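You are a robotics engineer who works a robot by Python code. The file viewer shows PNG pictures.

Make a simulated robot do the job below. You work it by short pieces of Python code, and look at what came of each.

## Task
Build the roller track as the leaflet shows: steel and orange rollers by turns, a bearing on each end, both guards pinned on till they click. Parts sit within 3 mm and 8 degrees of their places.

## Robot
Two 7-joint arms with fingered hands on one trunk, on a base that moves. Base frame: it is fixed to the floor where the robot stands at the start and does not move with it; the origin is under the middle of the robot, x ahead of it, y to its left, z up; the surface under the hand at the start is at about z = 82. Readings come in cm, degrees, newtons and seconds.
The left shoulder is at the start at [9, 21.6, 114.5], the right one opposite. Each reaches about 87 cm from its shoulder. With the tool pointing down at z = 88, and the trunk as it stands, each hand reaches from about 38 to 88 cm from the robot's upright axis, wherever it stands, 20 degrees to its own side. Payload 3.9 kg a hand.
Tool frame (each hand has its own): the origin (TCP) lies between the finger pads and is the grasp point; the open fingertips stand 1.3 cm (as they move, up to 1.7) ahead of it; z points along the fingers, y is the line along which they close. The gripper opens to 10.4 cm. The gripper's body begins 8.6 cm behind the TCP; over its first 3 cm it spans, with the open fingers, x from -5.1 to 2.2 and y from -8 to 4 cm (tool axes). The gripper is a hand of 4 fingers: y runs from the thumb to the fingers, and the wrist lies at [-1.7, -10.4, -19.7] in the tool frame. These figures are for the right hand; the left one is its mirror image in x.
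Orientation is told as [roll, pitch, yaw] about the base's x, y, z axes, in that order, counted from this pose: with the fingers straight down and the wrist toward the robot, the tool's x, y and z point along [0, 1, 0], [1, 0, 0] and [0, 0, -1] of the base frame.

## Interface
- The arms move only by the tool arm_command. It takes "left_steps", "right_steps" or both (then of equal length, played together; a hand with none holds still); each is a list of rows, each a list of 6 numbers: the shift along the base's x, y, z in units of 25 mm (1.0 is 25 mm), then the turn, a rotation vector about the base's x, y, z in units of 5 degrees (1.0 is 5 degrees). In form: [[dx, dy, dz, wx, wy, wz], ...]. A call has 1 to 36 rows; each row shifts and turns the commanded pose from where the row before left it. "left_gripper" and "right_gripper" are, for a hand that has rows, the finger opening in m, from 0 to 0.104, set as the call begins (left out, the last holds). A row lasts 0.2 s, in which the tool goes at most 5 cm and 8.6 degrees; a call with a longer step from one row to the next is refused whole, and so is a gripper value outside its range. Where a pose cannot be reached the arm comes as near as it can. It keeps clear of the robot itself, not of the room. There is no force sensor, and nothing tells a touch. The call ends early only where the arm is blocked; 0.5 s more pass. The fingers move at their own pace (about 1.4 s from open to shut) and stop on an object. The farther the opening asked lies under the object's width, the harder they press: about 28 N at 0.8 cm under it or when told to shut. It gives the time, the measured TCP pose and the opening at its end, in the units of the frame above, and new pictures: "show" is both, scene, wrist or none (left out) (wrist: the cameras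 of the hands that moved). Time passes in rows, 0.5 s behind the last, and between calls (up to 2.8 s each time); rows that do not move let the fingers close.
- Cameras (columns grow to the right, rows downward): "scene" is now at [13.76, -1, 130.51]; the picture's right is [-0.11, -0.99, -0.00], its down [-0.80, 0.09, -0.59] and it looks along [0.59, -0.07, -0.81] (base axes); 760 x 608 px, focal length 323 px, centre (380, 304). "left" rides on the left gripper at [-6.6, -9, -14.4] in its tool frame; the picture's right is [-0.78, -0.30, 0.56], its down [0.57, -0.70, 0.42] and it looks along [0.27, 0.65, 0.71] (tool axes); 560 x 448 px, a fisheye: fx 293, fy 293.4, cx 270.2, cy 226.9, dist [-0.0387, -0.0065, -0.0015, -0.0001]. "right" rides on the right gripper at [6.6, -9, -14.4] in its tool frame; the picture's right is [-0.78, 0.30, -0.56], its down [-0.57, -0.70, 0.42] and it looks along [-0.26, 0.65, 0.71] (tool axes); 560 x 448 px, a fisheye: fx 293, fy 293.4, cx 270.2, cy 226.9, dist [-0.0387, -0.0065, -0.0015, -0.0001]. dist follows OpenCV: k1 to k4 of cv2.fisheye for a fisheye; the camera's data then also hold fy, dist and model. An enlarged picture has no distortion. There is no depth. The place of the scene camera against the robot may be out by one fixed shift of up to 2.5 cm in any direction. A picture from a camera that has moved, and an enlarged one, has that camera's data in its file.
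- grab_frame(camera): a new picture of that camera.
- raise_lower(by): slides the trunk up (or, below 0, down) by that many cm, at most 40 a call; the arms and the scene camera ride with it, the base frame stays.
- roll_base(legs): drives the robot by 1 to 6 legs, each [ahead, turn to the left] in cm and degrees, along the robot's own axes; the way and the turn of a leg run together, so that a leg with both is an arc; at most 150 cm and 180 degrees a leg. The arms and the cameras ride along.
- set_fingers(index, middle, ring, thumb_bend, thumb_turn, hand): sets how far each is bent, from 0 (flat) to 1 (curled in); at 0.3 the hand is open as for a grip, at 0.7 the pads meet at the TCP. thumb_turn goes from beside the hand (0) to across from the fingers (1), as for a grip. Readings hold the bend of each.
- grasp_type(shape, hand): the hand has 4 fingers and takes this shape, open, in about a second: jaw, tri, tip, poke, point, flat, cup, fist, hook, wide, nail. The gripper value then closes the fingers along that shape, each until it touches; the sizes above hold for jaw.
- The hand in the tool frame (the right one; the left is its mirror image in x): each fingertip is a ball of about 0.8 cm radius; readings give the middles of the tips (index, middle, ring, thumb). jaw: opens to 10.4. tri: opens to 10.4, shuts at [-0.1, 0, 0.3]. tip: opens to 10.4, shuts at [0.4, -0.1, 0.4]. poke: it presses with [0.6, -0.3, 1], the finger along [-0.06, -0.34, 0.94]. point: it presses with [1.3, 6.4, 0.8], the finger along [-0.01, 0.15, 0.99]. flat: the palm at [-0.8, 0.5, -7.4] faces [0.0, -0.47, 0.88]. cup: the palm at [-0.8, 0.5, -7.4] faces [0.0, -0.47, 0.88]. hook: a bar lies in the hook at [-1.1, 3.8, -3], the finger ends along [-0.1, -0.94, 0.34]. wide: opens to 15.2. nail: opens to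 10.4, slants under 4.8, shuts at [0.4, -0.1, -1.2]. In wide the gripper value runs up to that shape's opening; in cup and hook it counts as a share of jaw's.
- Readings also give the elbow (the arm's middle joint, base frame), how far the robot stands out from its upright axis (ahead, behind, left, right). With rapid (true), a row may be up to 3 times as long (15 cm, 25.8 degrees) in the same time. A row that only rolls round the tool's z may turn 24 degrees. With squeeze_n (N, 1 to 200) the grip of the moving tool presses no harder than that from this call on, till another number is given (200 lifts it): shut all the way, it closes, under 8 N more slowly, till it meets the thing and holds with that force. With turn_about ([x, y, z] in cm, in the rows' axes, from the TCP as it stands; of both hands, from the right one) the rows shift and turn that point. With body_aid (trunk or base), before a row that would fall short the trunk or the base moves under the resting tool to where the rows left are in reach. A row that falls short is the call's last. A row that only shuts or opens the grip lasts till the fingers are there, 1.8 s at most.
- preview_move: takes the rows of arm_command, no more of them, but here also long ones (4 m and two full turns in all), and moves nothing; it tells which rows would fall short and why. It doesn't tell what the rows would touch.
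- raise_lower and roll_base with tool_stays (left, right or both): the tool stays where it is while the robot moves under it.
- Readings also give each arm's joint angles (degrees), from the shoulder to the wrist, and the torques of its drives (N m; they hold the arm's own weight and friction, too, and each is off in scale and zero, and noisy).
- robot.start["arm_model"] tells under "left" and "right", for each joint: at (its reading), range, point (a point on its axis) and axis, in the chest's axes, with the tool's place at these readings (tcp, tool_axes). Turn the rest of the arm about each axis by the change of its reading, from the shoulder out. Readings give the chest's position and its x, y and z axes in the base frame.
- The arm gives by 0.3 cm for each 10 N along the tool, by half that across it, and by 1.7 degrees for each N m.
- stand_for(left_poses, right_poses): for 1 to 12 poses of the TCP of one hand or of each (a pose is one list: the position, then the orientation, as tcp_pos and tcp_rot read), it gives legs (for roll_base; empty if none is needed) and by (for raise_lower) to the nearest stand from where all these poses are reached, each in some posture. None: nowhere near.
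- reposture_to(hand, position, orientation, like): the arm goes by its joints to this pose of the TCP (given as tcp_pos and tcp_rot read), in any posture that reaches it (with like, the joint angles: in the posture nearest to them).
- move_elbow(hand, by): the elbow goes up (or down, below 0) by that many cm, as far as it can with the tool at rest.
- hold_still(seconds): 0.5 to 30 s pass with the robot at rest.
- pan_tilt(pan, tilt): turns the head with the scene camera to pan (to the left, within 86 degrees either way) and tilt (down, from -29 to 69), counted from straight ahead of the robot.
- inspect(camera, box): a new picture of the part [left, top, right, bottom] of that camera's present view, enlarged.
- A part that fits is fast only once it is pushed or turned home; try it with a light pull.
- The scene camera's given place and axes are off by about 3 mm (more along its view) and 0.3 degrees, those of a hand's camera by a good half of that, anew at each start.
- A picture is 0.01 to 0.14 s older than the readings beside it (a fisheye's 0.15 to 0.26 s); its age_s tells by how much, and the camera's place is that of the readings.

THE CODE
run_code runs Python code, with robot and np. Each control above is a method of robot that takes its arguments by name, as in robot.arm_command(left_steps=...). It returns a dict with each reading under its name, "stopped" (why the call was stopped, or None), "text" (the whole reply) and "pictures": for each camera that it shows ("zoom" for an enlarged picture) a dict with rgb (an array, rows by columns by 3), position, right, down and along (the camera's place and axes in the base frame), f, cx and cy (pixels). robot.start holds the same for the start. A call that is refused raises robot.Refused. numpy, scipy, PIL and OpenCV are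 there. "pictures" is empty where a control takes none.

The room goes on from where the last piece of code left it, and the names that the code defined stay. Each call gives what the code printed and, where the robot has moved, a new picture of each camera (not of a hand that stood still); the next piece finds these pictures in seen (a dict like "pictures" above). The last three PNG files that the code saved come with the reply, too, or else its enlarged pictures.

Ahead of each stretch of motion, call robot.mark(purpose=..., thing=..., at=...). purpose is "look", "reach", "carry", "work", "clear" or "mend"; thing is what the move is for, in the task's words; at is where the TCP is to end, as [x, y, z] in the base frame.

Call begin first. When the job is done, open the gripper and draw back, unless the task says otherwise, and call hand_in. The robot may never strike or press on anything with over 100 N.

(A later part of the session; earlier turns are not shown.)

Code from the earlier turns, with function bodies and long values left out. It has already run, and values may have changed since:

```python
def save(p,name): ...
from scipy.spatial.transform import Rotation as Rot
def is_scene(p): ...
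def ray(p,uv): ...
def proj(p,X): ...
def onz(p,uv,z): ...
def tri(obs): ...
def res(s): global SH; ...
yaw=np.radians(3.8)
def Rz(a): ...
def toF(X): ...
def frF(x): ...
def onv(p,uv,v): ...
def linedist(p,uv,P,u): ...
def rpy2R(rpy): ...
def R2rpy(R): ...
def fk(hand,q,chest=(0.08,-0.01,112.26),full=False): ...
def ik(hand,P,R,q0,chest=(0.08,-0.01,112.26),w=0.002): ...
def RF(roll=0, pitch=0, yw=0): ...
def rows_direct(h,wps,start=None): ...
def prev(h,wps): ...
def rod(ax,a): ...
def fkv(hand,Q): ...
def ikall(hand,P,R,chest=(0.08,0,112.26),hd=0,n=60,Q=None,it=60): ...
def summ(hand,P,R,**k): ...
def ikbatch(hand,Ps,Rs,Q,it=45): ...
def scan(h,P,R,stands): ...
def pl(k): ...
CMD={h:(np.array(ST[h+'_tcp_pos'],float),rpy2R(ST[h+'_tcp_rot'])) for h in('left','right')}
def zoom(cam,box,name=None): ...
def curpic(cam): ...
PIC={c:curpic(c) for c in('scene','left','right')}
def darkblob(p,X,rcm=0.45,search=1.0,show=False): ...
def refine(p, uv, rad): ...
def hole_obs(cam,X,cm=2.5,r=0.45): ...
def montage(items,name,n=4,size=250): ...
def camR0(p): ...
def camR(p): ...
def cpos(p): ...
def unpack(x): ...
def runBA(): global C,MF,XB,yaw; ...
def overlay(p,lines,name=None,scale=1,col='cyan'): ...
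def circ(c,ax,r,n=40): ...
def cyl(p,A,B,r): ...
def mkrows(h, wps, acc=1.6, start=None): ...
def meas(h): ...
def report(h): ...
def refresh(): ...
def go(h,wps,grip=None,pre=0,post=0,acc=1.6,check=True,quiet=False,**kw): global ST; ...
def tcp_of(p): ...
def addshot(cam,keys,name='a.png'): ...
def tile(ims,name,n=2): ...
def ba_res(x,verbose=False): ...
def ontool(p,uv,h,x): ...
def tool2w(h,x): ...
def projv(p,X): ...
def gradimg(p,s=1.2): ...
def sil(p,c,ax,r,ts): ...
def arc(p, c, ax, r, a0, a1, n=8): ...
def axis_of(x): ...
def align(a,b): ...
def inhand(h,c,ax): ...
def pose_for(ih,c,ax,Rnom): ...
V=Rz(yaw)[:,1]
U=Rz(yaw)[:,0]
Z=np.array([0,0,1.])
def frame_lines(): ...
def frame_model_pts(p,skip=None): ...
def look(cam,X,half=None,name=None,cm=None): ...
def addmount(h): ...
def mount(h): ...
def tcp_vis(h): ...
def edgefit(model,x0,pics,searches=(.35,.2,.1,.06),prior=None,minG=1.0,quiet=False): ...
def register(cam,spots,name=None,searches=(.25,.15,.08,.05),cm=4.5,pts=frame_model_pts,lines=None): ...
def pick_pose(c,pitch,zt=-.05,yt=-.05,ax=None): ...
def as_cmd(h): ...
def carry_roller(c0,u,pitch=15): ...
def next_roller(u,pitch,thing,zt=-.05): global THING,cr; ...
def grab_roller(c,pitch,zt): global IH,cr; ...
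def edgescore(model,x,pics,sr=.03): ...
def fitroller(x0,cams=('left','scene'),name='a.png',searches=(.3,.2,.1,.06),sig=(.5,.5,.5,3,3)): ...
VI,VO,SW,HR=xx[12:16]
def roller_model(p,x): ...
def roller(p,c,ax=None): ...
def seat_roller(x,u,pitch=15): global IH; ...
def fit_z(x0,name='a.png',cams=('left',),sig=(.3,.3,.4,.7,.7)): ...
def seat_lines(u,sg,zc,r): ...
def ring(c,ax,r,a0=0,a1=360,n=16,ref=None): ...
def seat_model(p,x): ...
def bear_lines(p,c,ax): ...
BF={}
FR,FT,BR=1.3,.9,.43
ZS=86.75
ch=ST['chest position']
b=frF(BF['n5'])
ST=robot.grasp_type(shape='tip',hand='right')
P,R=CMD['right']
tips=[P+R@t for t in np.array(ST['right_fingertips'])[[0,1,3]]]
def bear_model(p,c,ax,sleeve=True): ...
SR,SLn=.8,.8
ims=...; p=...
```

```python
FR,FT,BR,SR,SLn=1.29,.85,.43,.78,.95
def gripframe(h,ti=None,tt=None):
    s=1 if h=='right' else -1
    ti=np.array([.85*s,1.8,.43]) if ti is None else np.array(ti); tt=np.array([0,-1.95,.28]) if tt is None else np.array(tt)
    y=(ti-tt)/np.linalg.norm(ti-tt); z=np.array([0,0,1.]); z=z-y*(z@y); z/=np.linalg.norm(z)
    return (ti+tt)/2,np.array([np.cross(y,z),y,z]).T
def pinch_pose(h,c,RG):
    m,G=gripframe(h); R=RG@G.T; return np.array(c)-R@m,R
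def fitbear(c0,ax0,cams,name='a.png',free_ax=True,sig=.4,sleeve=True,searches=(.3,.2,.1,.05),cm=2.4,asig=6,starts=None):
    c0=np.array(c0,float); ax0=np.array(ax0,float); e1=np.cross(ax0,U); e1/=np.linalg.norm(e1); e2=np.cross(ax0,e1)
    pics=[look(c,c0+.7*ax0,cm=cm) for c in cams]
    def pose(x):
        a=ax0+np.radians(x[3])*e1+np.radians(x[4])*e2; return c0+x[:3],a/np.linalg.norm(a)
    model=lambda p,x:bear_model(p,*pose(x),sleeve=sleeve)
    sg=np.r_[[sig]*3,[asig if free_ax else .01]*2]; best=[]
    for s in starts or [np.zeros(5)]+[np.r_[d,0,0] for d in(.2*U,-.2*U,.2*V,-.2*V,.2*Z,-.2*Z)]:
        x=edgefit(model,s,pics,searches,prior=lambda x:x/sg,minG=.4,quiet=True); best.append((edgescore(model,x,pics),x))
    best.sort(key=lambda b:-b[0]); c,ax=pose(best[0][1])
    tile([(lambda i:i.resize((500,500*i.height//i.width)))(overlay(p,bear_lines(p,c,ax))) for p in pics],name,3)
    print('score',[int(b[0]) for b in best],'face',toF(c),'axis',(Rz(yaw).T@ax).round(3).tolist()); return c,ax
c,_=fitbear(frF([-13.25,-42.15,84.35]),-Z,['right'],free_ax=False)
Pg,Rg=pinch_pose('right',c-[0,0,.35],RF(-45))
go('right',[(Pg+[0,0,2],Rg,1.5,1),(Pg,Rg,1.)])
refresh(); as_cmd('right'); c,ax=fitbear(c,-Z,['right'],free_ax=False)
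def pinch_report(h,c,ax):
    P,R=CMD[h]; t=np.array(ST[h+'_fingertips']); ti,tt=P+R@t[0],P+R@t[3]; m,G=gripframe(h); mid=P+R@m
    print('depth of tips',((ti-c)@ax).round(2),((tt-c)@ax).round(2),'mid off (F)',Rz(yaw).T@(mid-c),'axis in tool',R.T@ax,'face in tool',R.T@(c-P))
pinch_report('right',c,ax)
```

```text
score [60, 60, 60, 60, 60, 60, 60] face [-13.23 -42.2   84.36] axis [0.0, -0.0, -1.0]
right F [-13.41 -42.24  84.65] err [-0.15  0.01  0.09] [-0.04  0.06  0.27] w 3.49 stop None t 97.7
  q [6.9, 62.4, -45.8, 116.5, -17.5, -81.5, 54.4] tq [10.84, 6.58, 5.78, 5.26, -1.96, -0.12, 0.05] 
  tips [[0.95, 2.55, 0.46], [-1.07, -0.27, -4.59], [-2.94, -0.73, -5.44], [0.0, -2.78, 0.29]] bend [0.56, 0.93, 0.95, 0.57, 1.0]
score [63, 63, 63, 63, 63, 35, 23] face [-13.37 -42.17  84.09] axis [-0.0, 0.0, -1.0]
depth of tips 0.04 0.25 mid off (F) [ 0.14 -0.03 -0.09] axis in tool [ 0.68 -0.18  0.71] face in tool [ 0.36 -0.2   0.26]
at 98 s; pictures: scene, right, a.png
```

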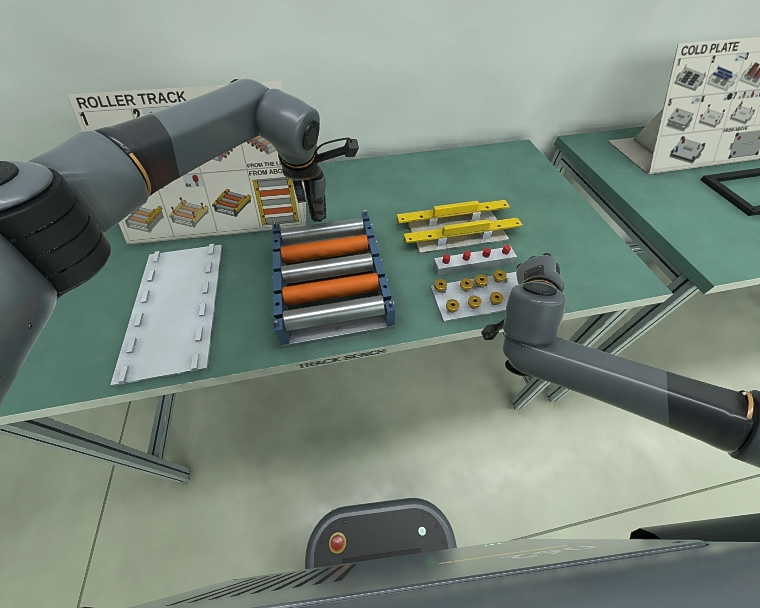

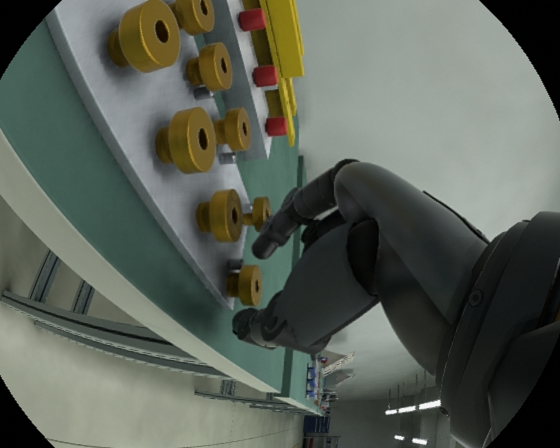

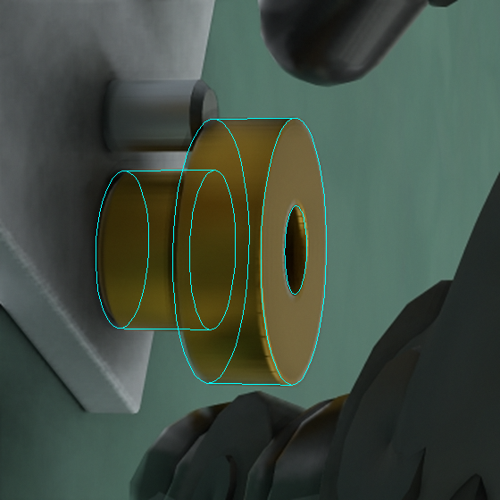

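```python
_rep=report
def report(h):
    P,R=meas(h); print(h,'F',toF(P),'err',Rz(yaw).T@(P-CMD[h][0]),np.degrees(Rz(yaw).T@Rot.from_matrix(R@CMD[h][1].T).as_rotvec()),'w',ST[h+'_gripper_width'],'stop',ST['stopped'],'t',ST['time'],'chest',ST['chest position'][2],ST['trunk travel left (down, up)'][1])
    t=ST[h+'_fingertips']; print('  q',ST[h+'_joint angles'],'tq',ST[h+'_joint torques'],'tips',t[0],t[3])
Pg,Rg=pinch_pose('right',c-[0,0,.35],RF(-45))
go('right',[(Pg,Rg,1.)])
go('right',[],grip=0,post=3,squeeze_n=8)
refresh(); as_cmd('right'); c,ax=fitbear(c,-Z,['right']); pinch_report('right',c,ax)
```

```text
right F [-13.43 -42.31  84.23] err [-0.02 -0.09 -0.07] [-0.04  0.06  0.27] w 3.49 stop None t 98.2 chest 119.13 29.6
  q [6.6, 62.3, -46.0, 116.3, -18.0, -81.4, 54.7] tq [10.39, 5.98, 5.73, 5.18, -1.99, -0.14, 0.07] tips [0.95, 2.55, 0.46] [0.0, -2.78, 0.29]
right F [-13.42 -42.32  84.24] err [-0.01 -0.1  -0.06] [-0.04  0.06  0.27] w 2.13 stop None t 99.9 chest 119.13 29.6
  q [6.6, 62.3, -46.0, 116.3, -17.9, -81.3, 54.8] tq [11.0, 6.33, 5.84, 5.33, -2.04, -0.2, 0.02] tips [0.76, 1.61, 0.32] [-0.08, -1.92, 0.14]
score [54, 32, 29, 26, 25, 23, 22] face [-13.31 -42.12  84.49] axis [-0.028, -0.008, -1.0]
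depth of tips 0.59 0.64 mid off (F) [-0.06 -0.05 -0.74] axis in tool [ 0.67 -0.21  0.71] face in tool [-0.04  0.11 -0.2 ]
at 100 s; pictures: scene, right, a.png
```

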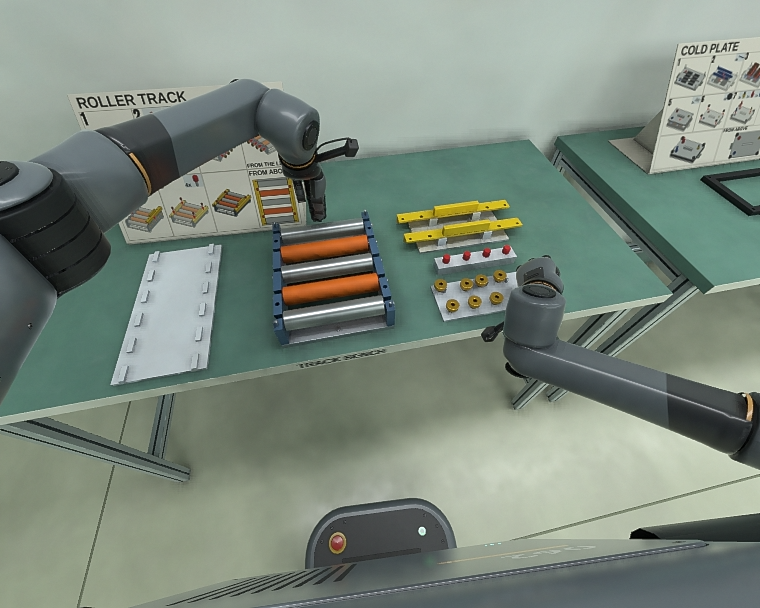

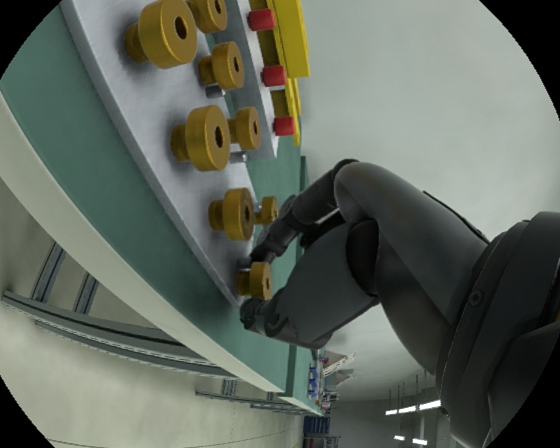

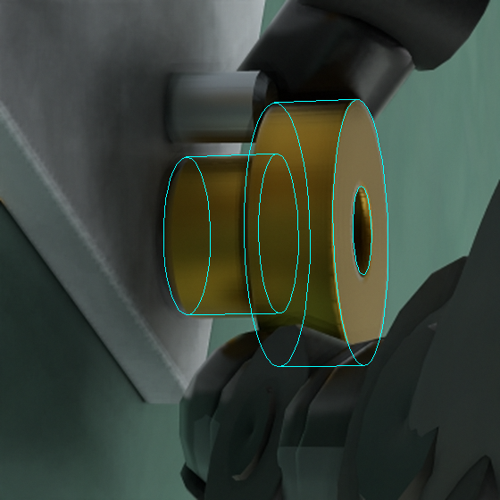

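```python
def track():
    refresh(); as_cmd('right'); p=look('right',frF(BF['n3'])-[0,0,.8],cm=1.9)
    x=edgefit(lambda p,x:bear_model(p,frF(x),-Z,sleeve=False),np.array([-12.2,-32,84.35]),[p],(.45,.3,.2,.1,.05),minG=.4,quiet=True)
    return x
print('now',track(),PIC['scene']['position'],PIC['right']['position'])
for i in range(3):
    ST=robot.hold_still(seconds=.5); x=track()
    print(ST['time'],ST['chest position'],ST['trunk travel left (down, up)'],ST['right_tcp_pos'],ST['left_tcp_pos'],x,PIC['scene']['position'],PIC['right']['position'],ST['right_joint angles'])
```

```text
now [-12.31 -32.11  84.43] [  3.42 -12.42 137.38] [ 30.17 -34.78  88.38]
100.4 [-10.23, -11.18, 119.13] [-64.4, 29.6] [39.32, -50.05, 84.24] [61.13, -6.13, 90.85] [-12.31 -32.11  84.43] [  3.42 -12.42 137.38] [ 30.17 -34.78  88.38] [6.6, 62.3, -46.0, 116.3, -17.9, -81.3, 54.8]
100.9 [-10.23, -11.18, 119.13] [-64.4, 29.6] [39.32, -50.05, 84.24] [61.13, -6.13, 90.85] [-12.31 -32.12  84.42] [  3.42 -12.42 137.38] [ 30.17 -34.78  88.38] [6.6, 62.3, -46.0, 116.3, -17.9, -81.3, 54.8]
101.4 [-10.24, -11.18, 119.13] [-64.4, 29.6] [39.32, -50.05, 84.24] [61.13, -6.13, 90.85] [-12.31 -32.11  84.43] [  3.42 -12.42 137.38] [ 30.17 -34.78  88.38] [6.6, 62.3, -46.0, 116.3, -17.9, -81.3, 54.8]
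at 101 s; pictures: scene, 610_zoom.png, 615_zoom.png, 620_zoom.png
```

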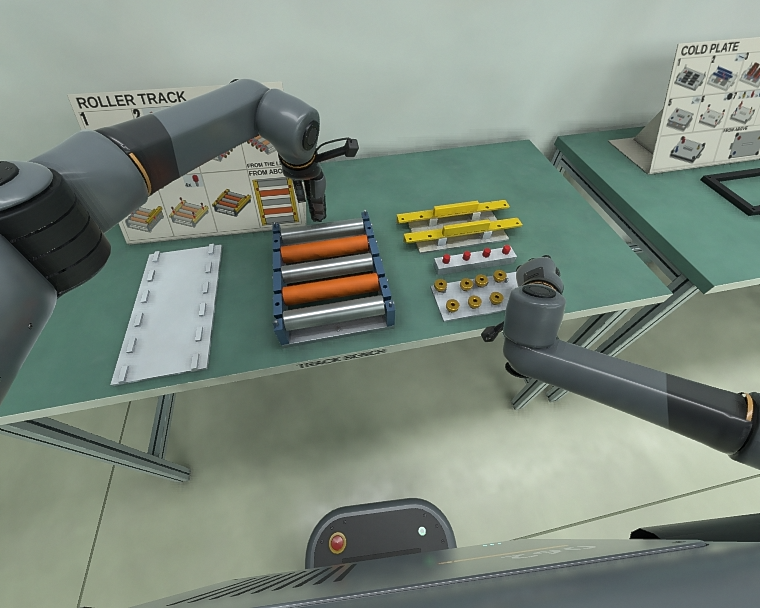

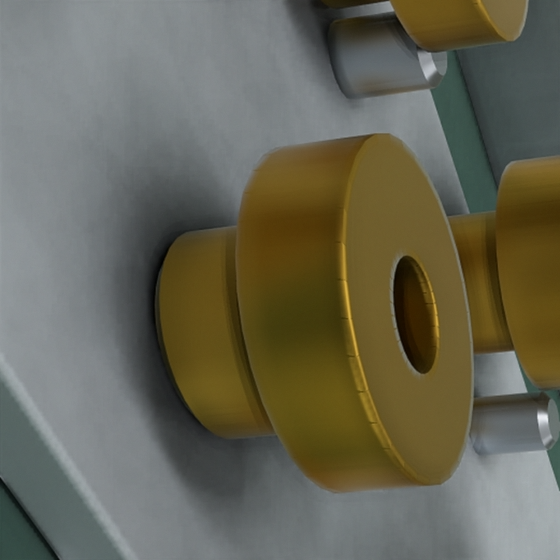

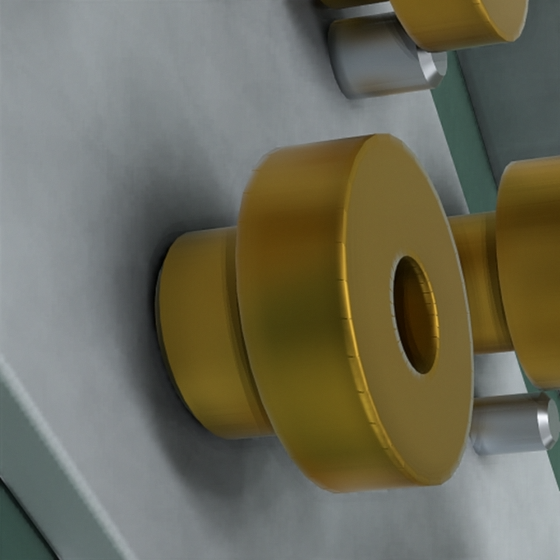

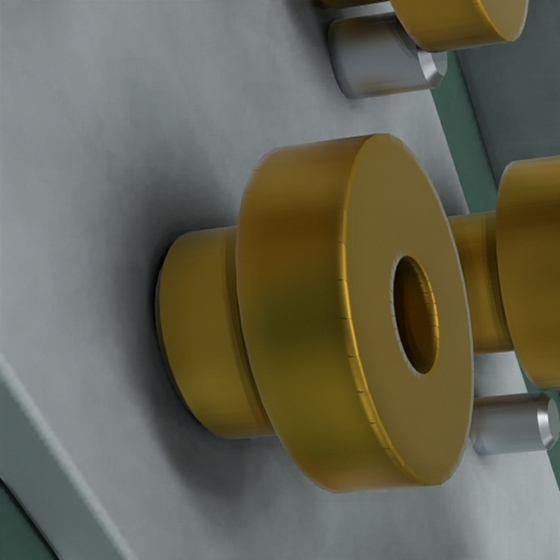

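```python
c,ax=fitbear(c,-Z,['right'],starts=[np.zeros(5)]); IH=inhand('right',c,ax); print(IH)
LB=FT+SLn
def ins_R(h,pitch=0):
    m,G=gripframe(h); s=1 if h=='right' else -1
    return Rot.from_rotvec(np.radians(pitch)*V).as_matrix()@RF(45*s)@G.T
def bear_pose(h,u,gap,z=None,pitch=0,du=0):
    # gap: from the sleeve's end to the rail's outer face
    s=1 if h=='right' else -1
    return pose_for(IH,frF([u,-s*(VO+gap+LB),ZS if z is None else z]),s*V,ins_R(h,pitch))
robot.mark(purpose='carry',thing='first right bearing',at=bear_pose('right',11.2,-.4)[0].tolist())
P0,R0_=CMD['right']
go('right',[(P0+[0,0,2],R0_,1.2,1),(P0+[0,0,8],R0_,3,4),(*bear_pose('right',11.2,2.5,93),4,2.5),(*bear_pose('right',11.2,1.1,89.2),2)],acc=1.1,post=2)
refresh()
look('scene',frF([11,-17,89]),cm=7,name='a.png'); look('left',frF([11,-15,88]),cm=7,name='b.png'); look('right',frF([11,-12,88]),cm=4,name='c.png')
```

```text
score [54] face [-13.3  -42.13  84.42] axis [0.008, -0.011, -1.0]
(array([ 0.  ,  0.11, -0.14]), array([ 0.68, -0.17,  0.71]))
right F [ 11.12 -13.61  88.94] err [ 0.03 -0.14 -0.17] [-0.14  0.08 -0.28] w 2.13 stop None t 105.9 chest 119.16 29.6
  q [37.8, 21.1, -21.8, 75.6, 49.0, -54.5, 45.9] tq [21.24, 3.24, 4.15, 8.43, -1.0, 1.04, 0.04] tips [0.76, 1.61, 0.32] [0.06, -1.91, 0.23]
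at 106 s; pictures: scene, right, a.png, b.png, c.png
```

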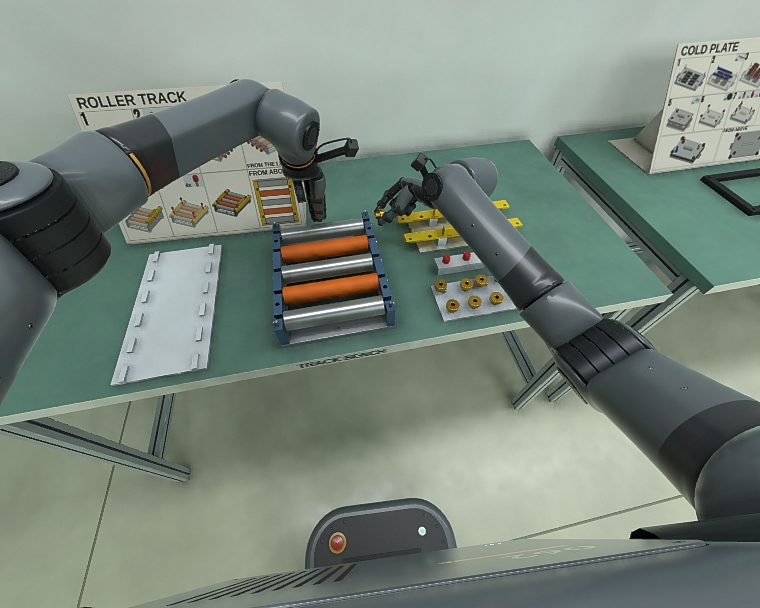

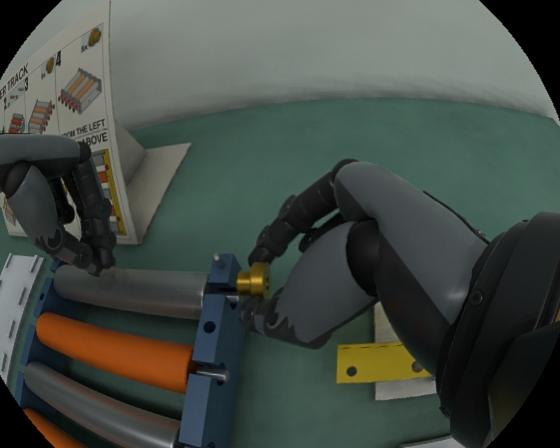

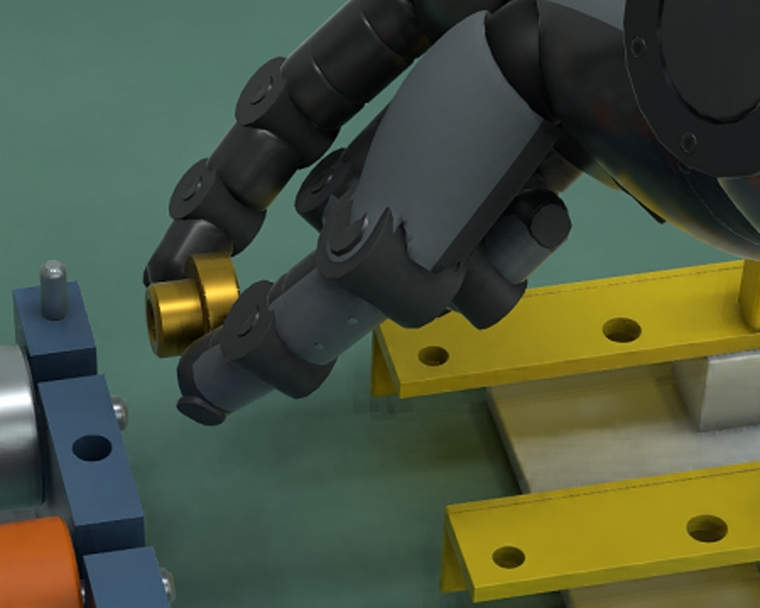

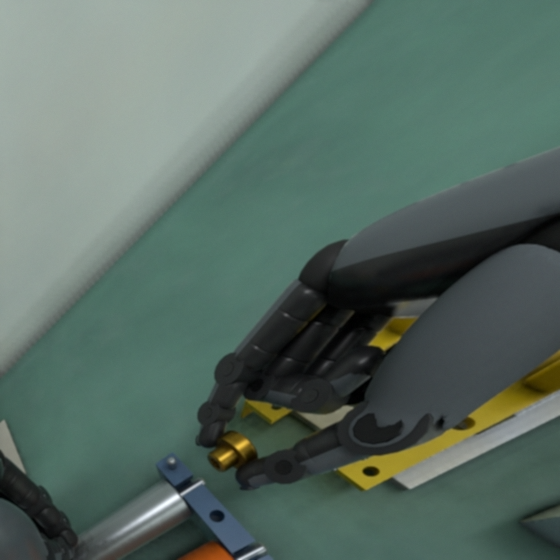

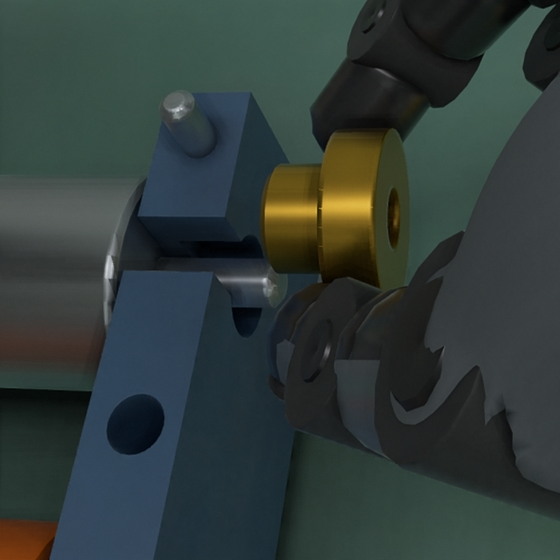

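```python
def reg_side(h,u):
    s=-1 if h=='right' else 1
    register(h,[(u,10*s,88.3),(u-5,10*s,88.3),(min(u+5,12),10*s,88.3),(u,-10*s,88.3),(u-6,-10*s,88.3)],cm=3.5)
    register('scene',[(-9,10*s,88.3),(0,10*s,88.3),(9,10*s,88.3),(-9,-10*s,88.3),(5,-10*s,88.3)])
reg_side('right',11.2)
register('left',[(11,-10,88.3),(5,-10,88.3),(-1,-10,88.3),(8,10,88.3)])
P,R=CMD['right']; c,ax=fitbear(P+R@IH[0],R@IH[1],['right','scene','left'])
print(inhand('right',c,ax))
Pv,Rv=tcp_vis('right'); print('vis-cmd',Rz(yaw).T@(Pv-P),np.degrees(Rot.from_matrix(Rv@R.T).as_rotvec()))
pa=look('scene',frF([11,-17,89]),cm=7); pb=look('left',frF([11,-17,89]),cm=5,name='b.png')
for n,uv,xx_ in(('ringDIP',(487,297),-3),('ringtip',(543,222),-3),('midPIP side',(318,185),-.25)):
    t=ontool(pa,uv,'right',xx_); print(n,t,toF(tool2w('right',t)))
```

```text
fit n 124 median 0.004 inliers 1.0
right d [0.1  0.1  0.11 0.06 0.03 0.11]
fit n 151 median 0.003 inliers 1.0
scene d [ 0.04  0.06 -0.02  0.01  0.01  0.03]
fit n 121 median 0.003 inliers 1.0
left d [ 0.03  0.16 -0.19  0.02  0.02  0.14]
score [119, 119, 119, 119, 119, 119, 119] face [ 11.2  -13.69  89.18] axis [-0.012, 1.0, 0.02]
(array([-0.08,  0.13, -0.19]), array([ 0.69, -0.19,  0.7 ]))
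vis-cmd [ 0.07 -0.04 -0.02] [-0.21  0.07 -0.17]
ringDIP [-3.   -1.22 -4.75] [  9.11 -18.81  90.33]
ringtip [-3.   -0.26 -6.46] [  9.98 -20.2   91.4 ]
midPIP side [-0.25  2.86 -2.61] [ 13.76 -16.15  90.21]
at 106 s; pictures: a.png, b.png
```

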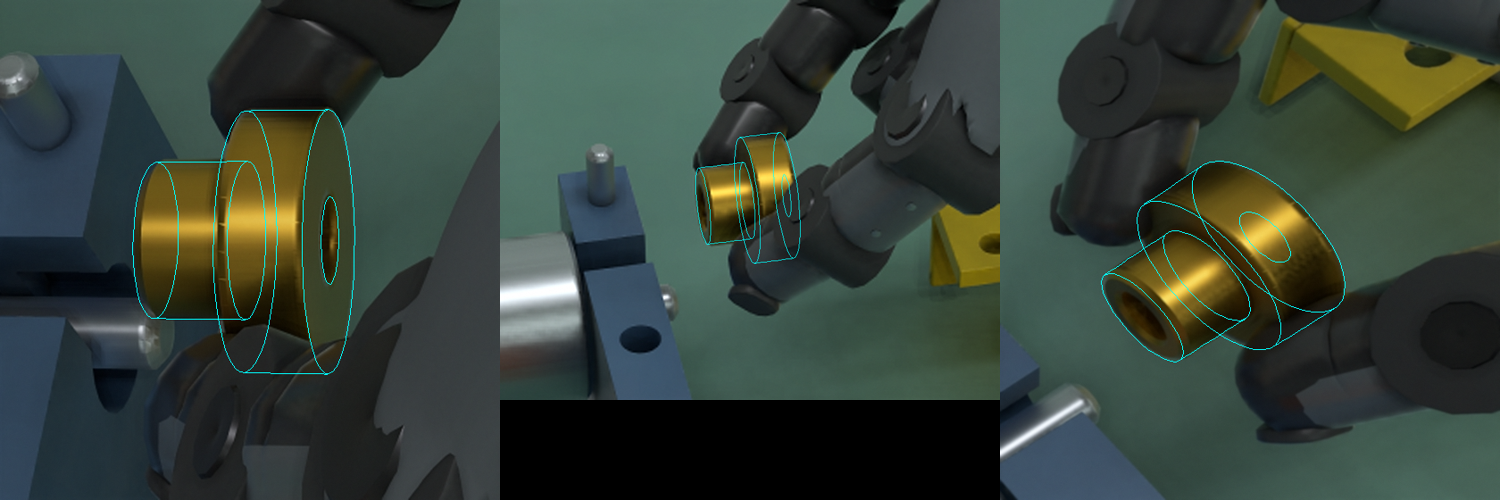

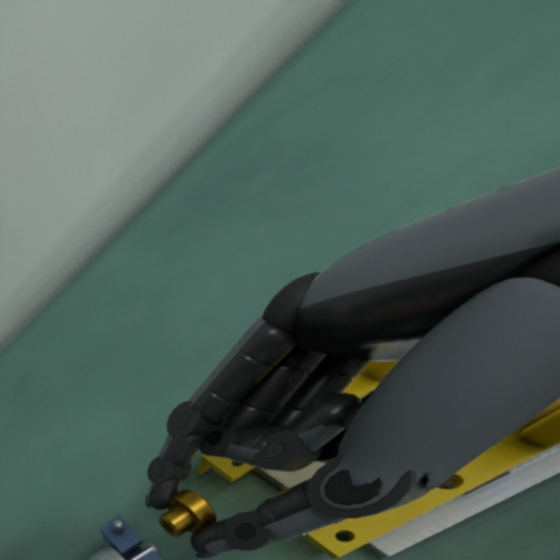

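```python
ZS=86.74; PT=-12
IH=inhand('right',c,ax)
go('right',[(*bear_pose('right',11.19,.85,pitch=PT),1.5)],post=2)
def meas_bear(h,u,extra=(),name='a.png'):
    refresh(); reg_side(h,u)
    for e in extra:
        s=-1 if h=='right' else 1
        register(e,[(11,10*s,88.3),(5,10*s,88.3),(-1,10*s,88.3),(-7,10*s,88.3),(8,-10*s,88.3)])
    P,R=CMD[h]; c,ax=fitbear(P+R@IH[0],R@IH[1],[h,'scene']+list(extra),name=name)
    s=1 if h=='right' else -1; e=toF(c+LB*ax); print('SLEEVE END du %.2f dz %.2f gap %.2f'%(e[0]-u,e[2]-ZS,-s*e[1]-VO),'inhand',inhand(h,c,ax)); return c,ax
c,ax=meas_bear('right',11.2,['left'])
look('scene',frF([11,-17,87]),cm=6,name='b.png')
```

```text
right F [ 11.02 -13.09  86.6 ] err [-0.09  0.04 -0.05] [0.05 0.05 0.08] w 2.13 stop None t 107.6 chest 119.14 29.6
  q [30.9, 20.3, -23.6, 78.4, 44.4, -39.9, 41.1] tq [20.14, 2.87, 4.24, 8.26, -1.0, 1.14, -0.01] tips [0.76, 1.61, 0.32] [0.06, -1.91, 0.23]
fit n 124 median 0.003 inliers 1.0
right d [0.13 0.1  0.1  0.01 0.02 0.03]
fit n 152 median 0.003 inliers 1.0
scene d [ 0.05  0.05 -0.02  0.01  0.02  0.04]
fit n 134 median 0.003 inliers 1.0
left d [ 0.02  0.16 -0.18  0.    0.04  0.14]
score [112, 112, 112, 112, 112, 112, 82] face [ 11.05 -13.24  86.78] axis [-0.009, 1.0, -0.0]
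SLEEVE END du -0.17 dz 0.04 gap 0.75 inhand (array([ 0.01, -0.02, -0.17]), array([ 0.69, -0.2 ,  0.7 ]))
at 108 s; pictures: scene, right, a.png, b.png
```

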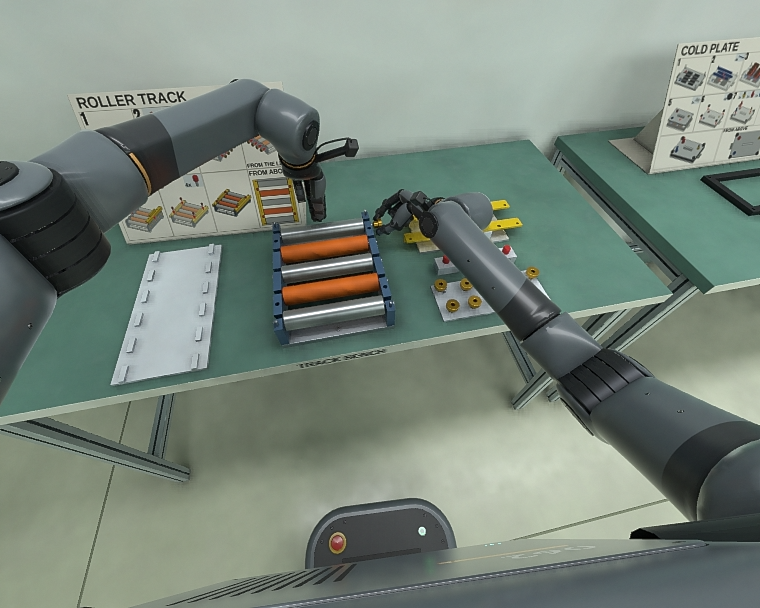

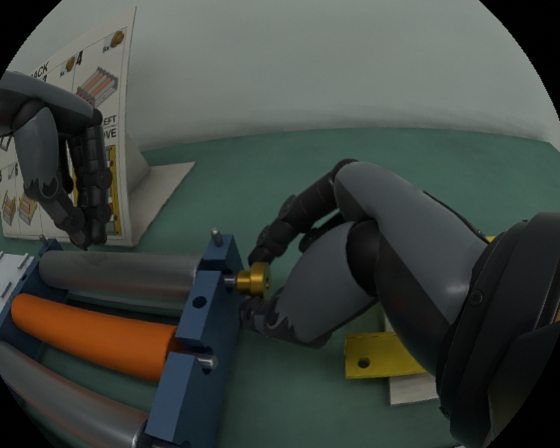

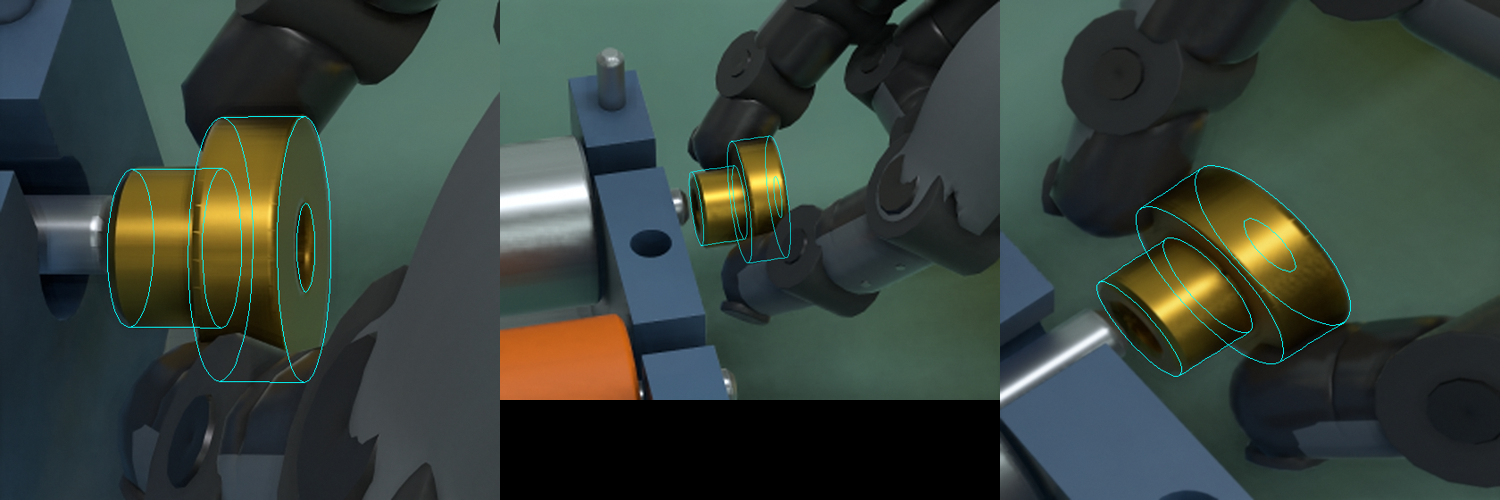

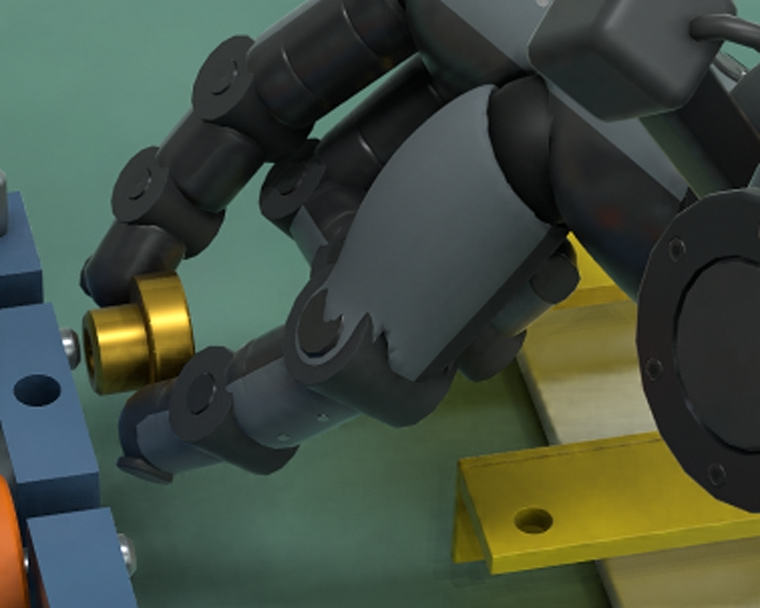

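```python
IH=inhand('right',c,ax)
robot.mark(purpose='work',thing='first right bearing',at=bear_pose('right',11.2,-.35,pitch=PT)[0].tolist())
go('right',[(*bear_pose('right',11.2,.68,pitch=PT),.2,.05),(*bear_pose('right',11.2,-.35,pitch=PT),.3)],acc=.4,post=2)
c,ax=meas_bear('right',11.2,['left'])
```

```text
right F [ 11.07 -12.3   86.45] err [-0.18 -0.27 -0.17] [0.11 0.34 0.19] w 2.13 stop None t 109.1 chest 119.06 29.6
  q [31.3, 18.9, -24.0, 77.9, 41.9, -39.8, 42.8] tq [21.56, 1.14, 2.79, 9.3, -0.13, 1.27, 0.07] tips [0.76, 1.61, 0.32] [-0.07, -1.85, 0.21]
fit n 125 median 0.003 inliers 1.0
right d [ 0.04 -0.05  0.    0.06  0.01 -0.  ]
fit n 152 median 0.003 inliers 1.0
scene d [ 0.04  0.06 -0.03  0.01  0.    0.04]
fit n 107 median 0.008 inliers 0.97
left d [ 0.11  0.14 -0.04  0.17 -0.04  0.14]
score [80, 63, 56, 55, 54, 51, 44] face [ 11.26 -12.44  86.67] axis [-0.028, 1.0, -0.005]
SLEEVE END du 0.01 dz -0.08 gap -0.05 inhand (array([-0.24,  0.09, -0.32]), array([ 0.68, -0.22,  0.7 ]))
at 109 s; pictures: scene, right, a.png
```

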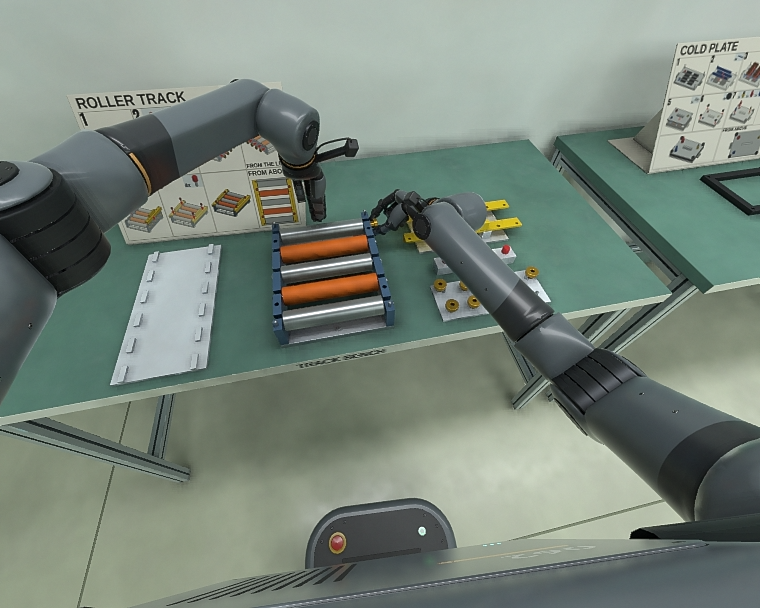

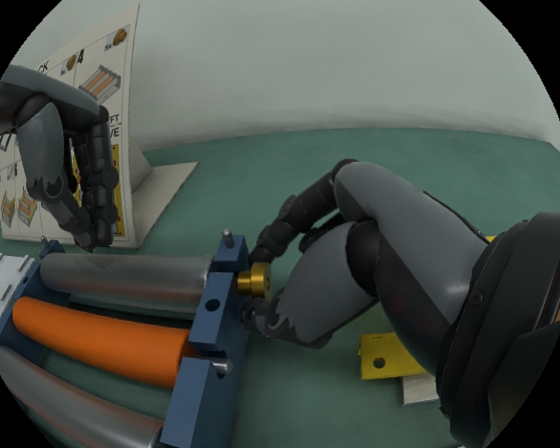

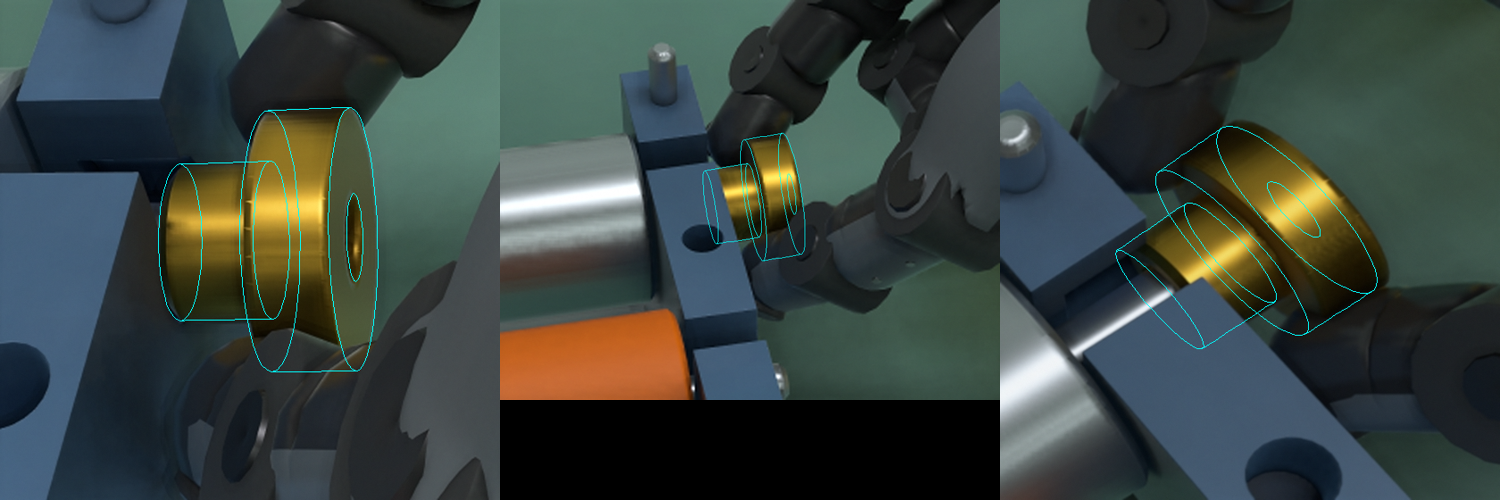

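```python
P0,R0_=CMD['right']
go('right',[(P0+.22*Z,R0_,.15)],acc=.3,post=2)
IH0=IH; IH=inhand('right',c+.1*Z,ax)
c,ax=meas_bear('right',11.2,['left'])
```

```text
right F [ 11.16 -12.3   86.57] err [-0.1  -0.26 -0.27] [-0.15  0.09  0.28] w 2.13 stop None t 110.0 chest 119.14 29.6
  q [31.2, 19.0, -23.9, 78.3, 41.7, -40.0, 43.0] tq [21.82, 0.82, 3.06, 10.65, -0.22, 1.56, 0.21] tips [0.76, 1.61, 0.32] [-0.07, -1.85, 0.21]
fit n 123 median 0.003 inliers 1.0
right d [-0.03  0.01  0.03  0.06 -0.01  0.05]
fit n 151 median 0.003 inliers 1.0
scene d [ 0.04  0.03 -0.03  0.04  0.01  0.05]
fit n 134 median 0.003 inliers 1.0
left d [ 0.03  0.23 -0.08  0.01  0.06  0.02]
score [97, 97, 96, 96, 95, 76, 63] face [ 11.26 -12.43  86.75] axis [-0.036, 0.999, -0.014]
SLEEVE END du -0.01 dz -0.01 gap -0.06 inhand (array([-0.34,  0.07, -0.22]), array([ 0.68, -0.23,  0.7 ]))
at 110 s; pictures: scene, a.png
```

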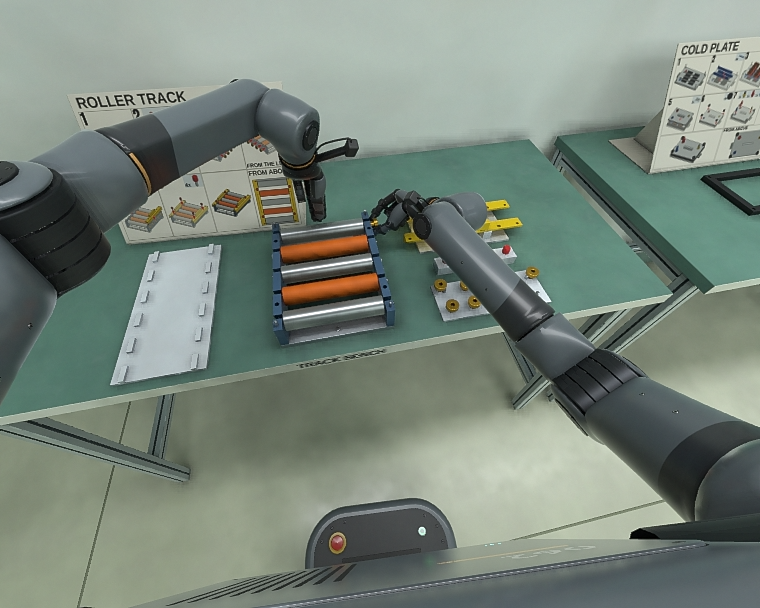

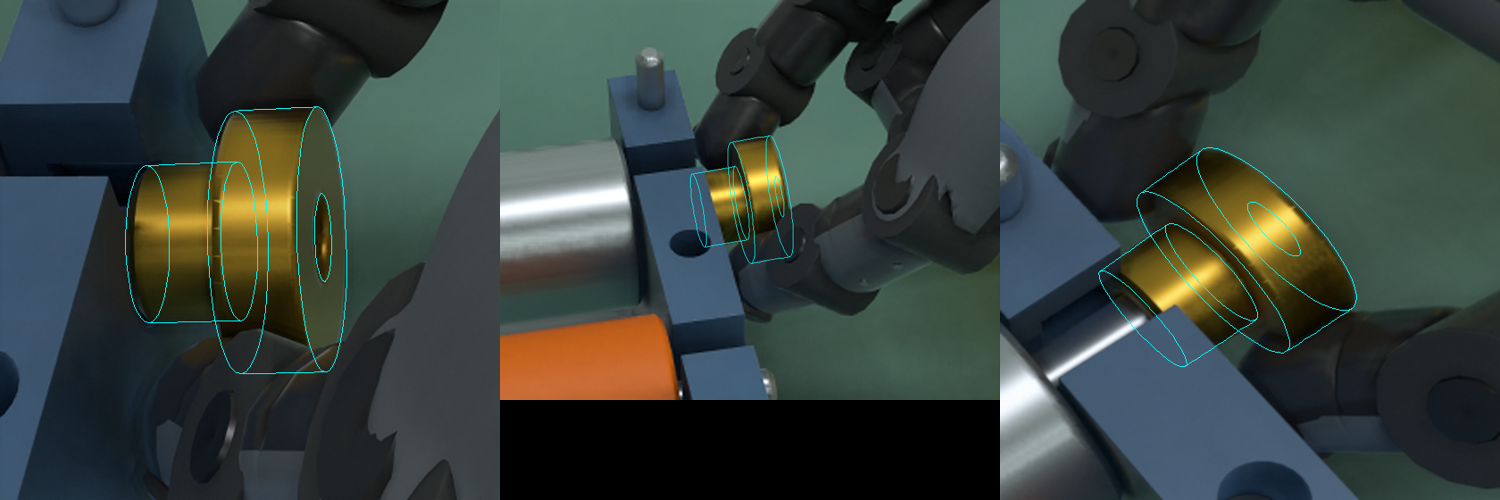

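```python
IH=(np.array([0.,.08,-.16]),np.array([.685,-.195,.702])); IH=(IH[0],IH[1]/np.linalg.norm(IH[1]))
m,G=gripframe('right'); Rp=RF(-45)@G.T
home=frF([-13.2,-42.1,84.35])
Pd,Rd=pose_for(IH,home,-Z,Rp)
robot.mark(purpose='mend',thing='first right bearing (gripped too deep)',at=Pd.tolist())
P0,R0_=CMD['right']
go('right',[(P0-.25*V-.2*Z,R0_,.4,.1),(P0-1.4*V-.2*Z,R0_,.8,.6),(*bear_pose('right',11.2,2.5,93),3,3),(Pd+8*Z,Rd,4,3),(Pd+.6*Z,Rd,2)],acc=1.1,post=2)
refresh(); as_cmd('right'); print(track())
P,R=CMD['right']; c,ax=fitbear(P+R@IH[0],R@IH[1],['right']); pinch_report('right',c,ax)
```

```text
right F [-13.29 -42.12  84.84] err [-0.02  0.08  0.02] [-0.11 -0.04  0.11] w 2.07 stop None t 115.5 chest 119.17 29.6
  q [7.2, 62.5, -46.2, 116.7, -18.2, -82.1, 55.0] tq [10.62, 6.05, 5.62, 5.73, -1.79, -0.07, 0.1] tips [0.8, 1.43, 0.36] [0.02, -1.87, 0.27]
[-12.39 -32.18  84.33]
score [52, 51, 51, 51, 51, 39, 24] face [-13.25 -42.23  85.08] axis [0.044, 0.024, -0.999]
depth of tips 0.85 0.75 mid off (F) [ 0.02  0.08 -0.81] axis in tool [ 0.71 -0.15  0.69] face in tool [-0.19  0.08 -0.16]
at 115 s; pictures: scene, right, a.png
```

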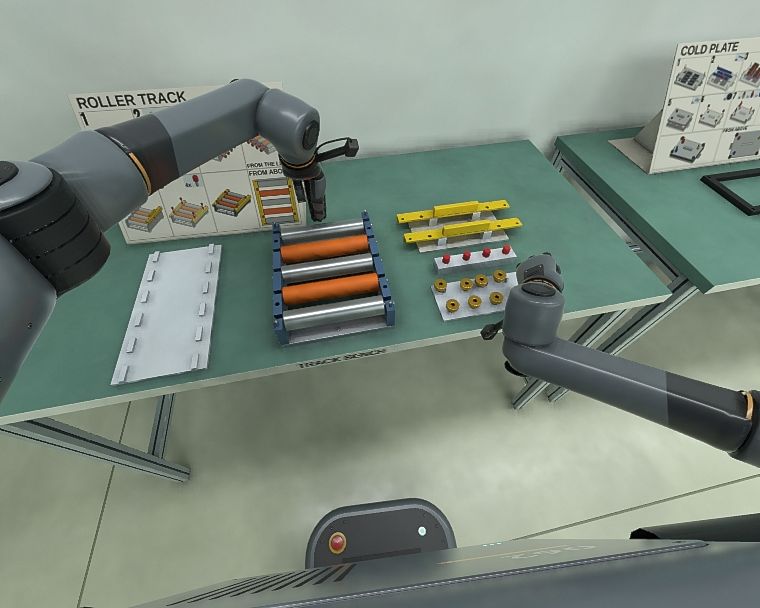

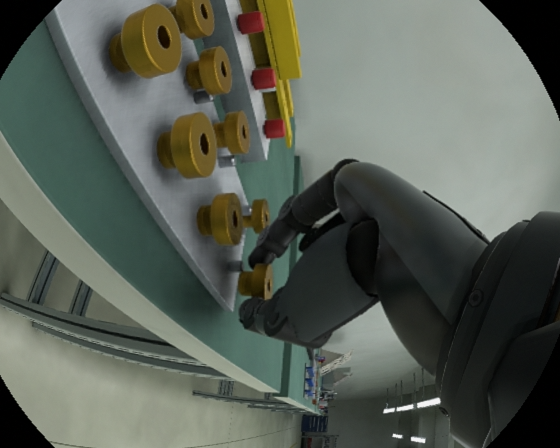

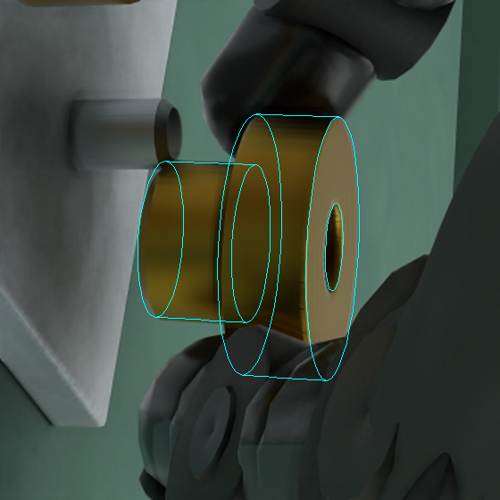

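```python
IH=inhand('right',c,ax)
Pd,Rd=pose_for(IH,frF([-13.25,-42.17,84.32]),-Z,Rp)
go('right',[(Pd,Rd,.4)],acc=.5)
go('right',[],grip=3.1,post=1)
HD=.22
Pg,Rg=pinch_pose('right',frF([-13.25,-42.17,84.35-HD]),RF(-45))
go('right',[(Pg,Rg,.5)],post=2)
refresh(); as_cmd('right'); c,ax=fitbear(frF([-13.25,-42.17,84.35]),-Z,['right'],free_ax=False); pinch_report('right',c,ax)
```

```text
right F [-13.16 -42.28  84.18] err [ 0.12 -0.14  0.12] [ 0.05 -0.31  0.06] w 1.68 stop None t 116.8 chest 119.17 29.6
  q [8.4, 61.3, -47.4, 115.1, -17.6, -83.0, 52.9] tq [11.24, 5.82, 5.49, 5.13, -1.97, -0.2, 0.04] tips [0.8, 1.23, 0.37] [0.11, -1.56, 0.15]
right F [-13.17 -42.25  84.17] err [ 0.11 -0.11  0.11] [ 0.05 -0.31  0.06] w 2.81 stop None t 118.3 chest 119.17 29.6
  q [8.4, 61.3, -47.4, 115.1, -17.6, -82.9, 52.9] tq [10.8, 6.38, 5.79, 5.16, -1.93, -0.22, 0.03] tips [0.97, 2.21, 0.56] [-0.05, -2.47, 0.32]
right F [-13.3  -42.36  84.79] err [-0.01 -0.14  0.1 ] [-0.05 -0.04  0.07] w 2.83 stop None t 119.4 chest 119.17 29.6
  q [7.0, 62.7, -45.7, 116.8, -17.2, -81.7, 54.4] tq [11.14, 6.03, 5.67, 4.9, -2.04, -0.22, 0.02] tips [0.97, 2.21, 0.56] [-0.05, -2.47, 0.32]
score [24, 24, 24, 24, 22, 21, 18] face [-13.09 -42.38  84.37] axis [-0.0, 0.0, -1.0]
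depth of tips 0.33 0.32 mid off (F) [-0.16  0.21 -0.24] axis in tool [ 0.68 -0.18  0.71] face in tool [0.15 0.15 0.34]
at 119 s; pictures: scene, right, a.png
```

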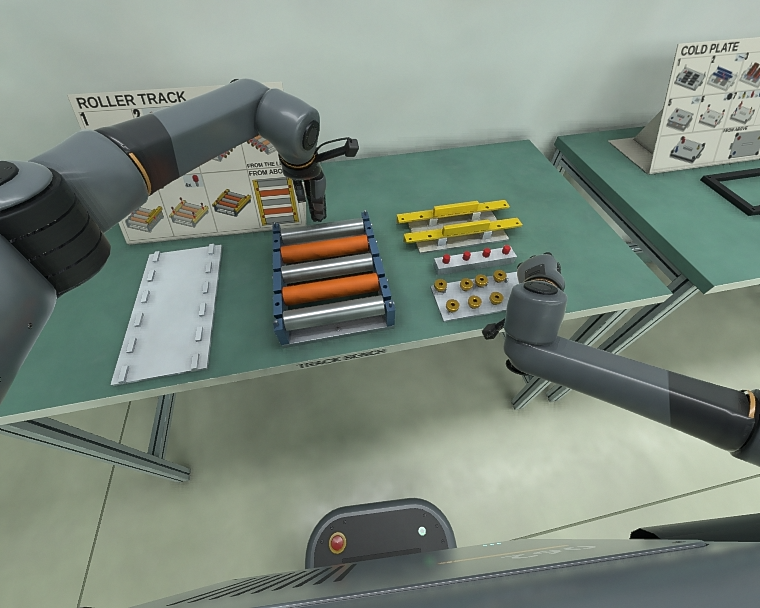

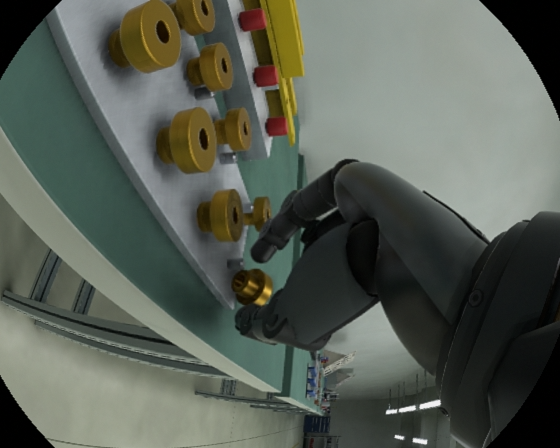

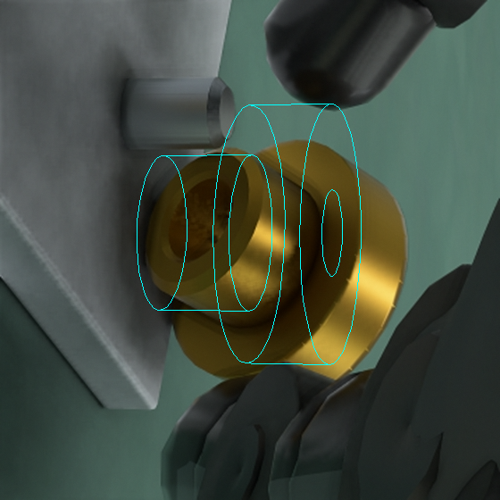

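```python
p=look('right',frF([-13.2,-42.6,83.8]),cm=3.2,name='b.png')
best=[]
for az in(60,90,120,150):
    for el in(0,-20,15):
        a=Rz(yaw)@np.array([np.cos(np.radians(az))*np.cos(np.radians(el)),np.sin(np.radians(az))*np.cos(np.radians(el)),np.sin(np.radians(el))])
        best.append((az,el))
ps=look('scene',frF([-13.2,-42.6,83.8]),cm=4,name='c.png')
```

```text
at 119 s; pictures: b.png, c.png
```

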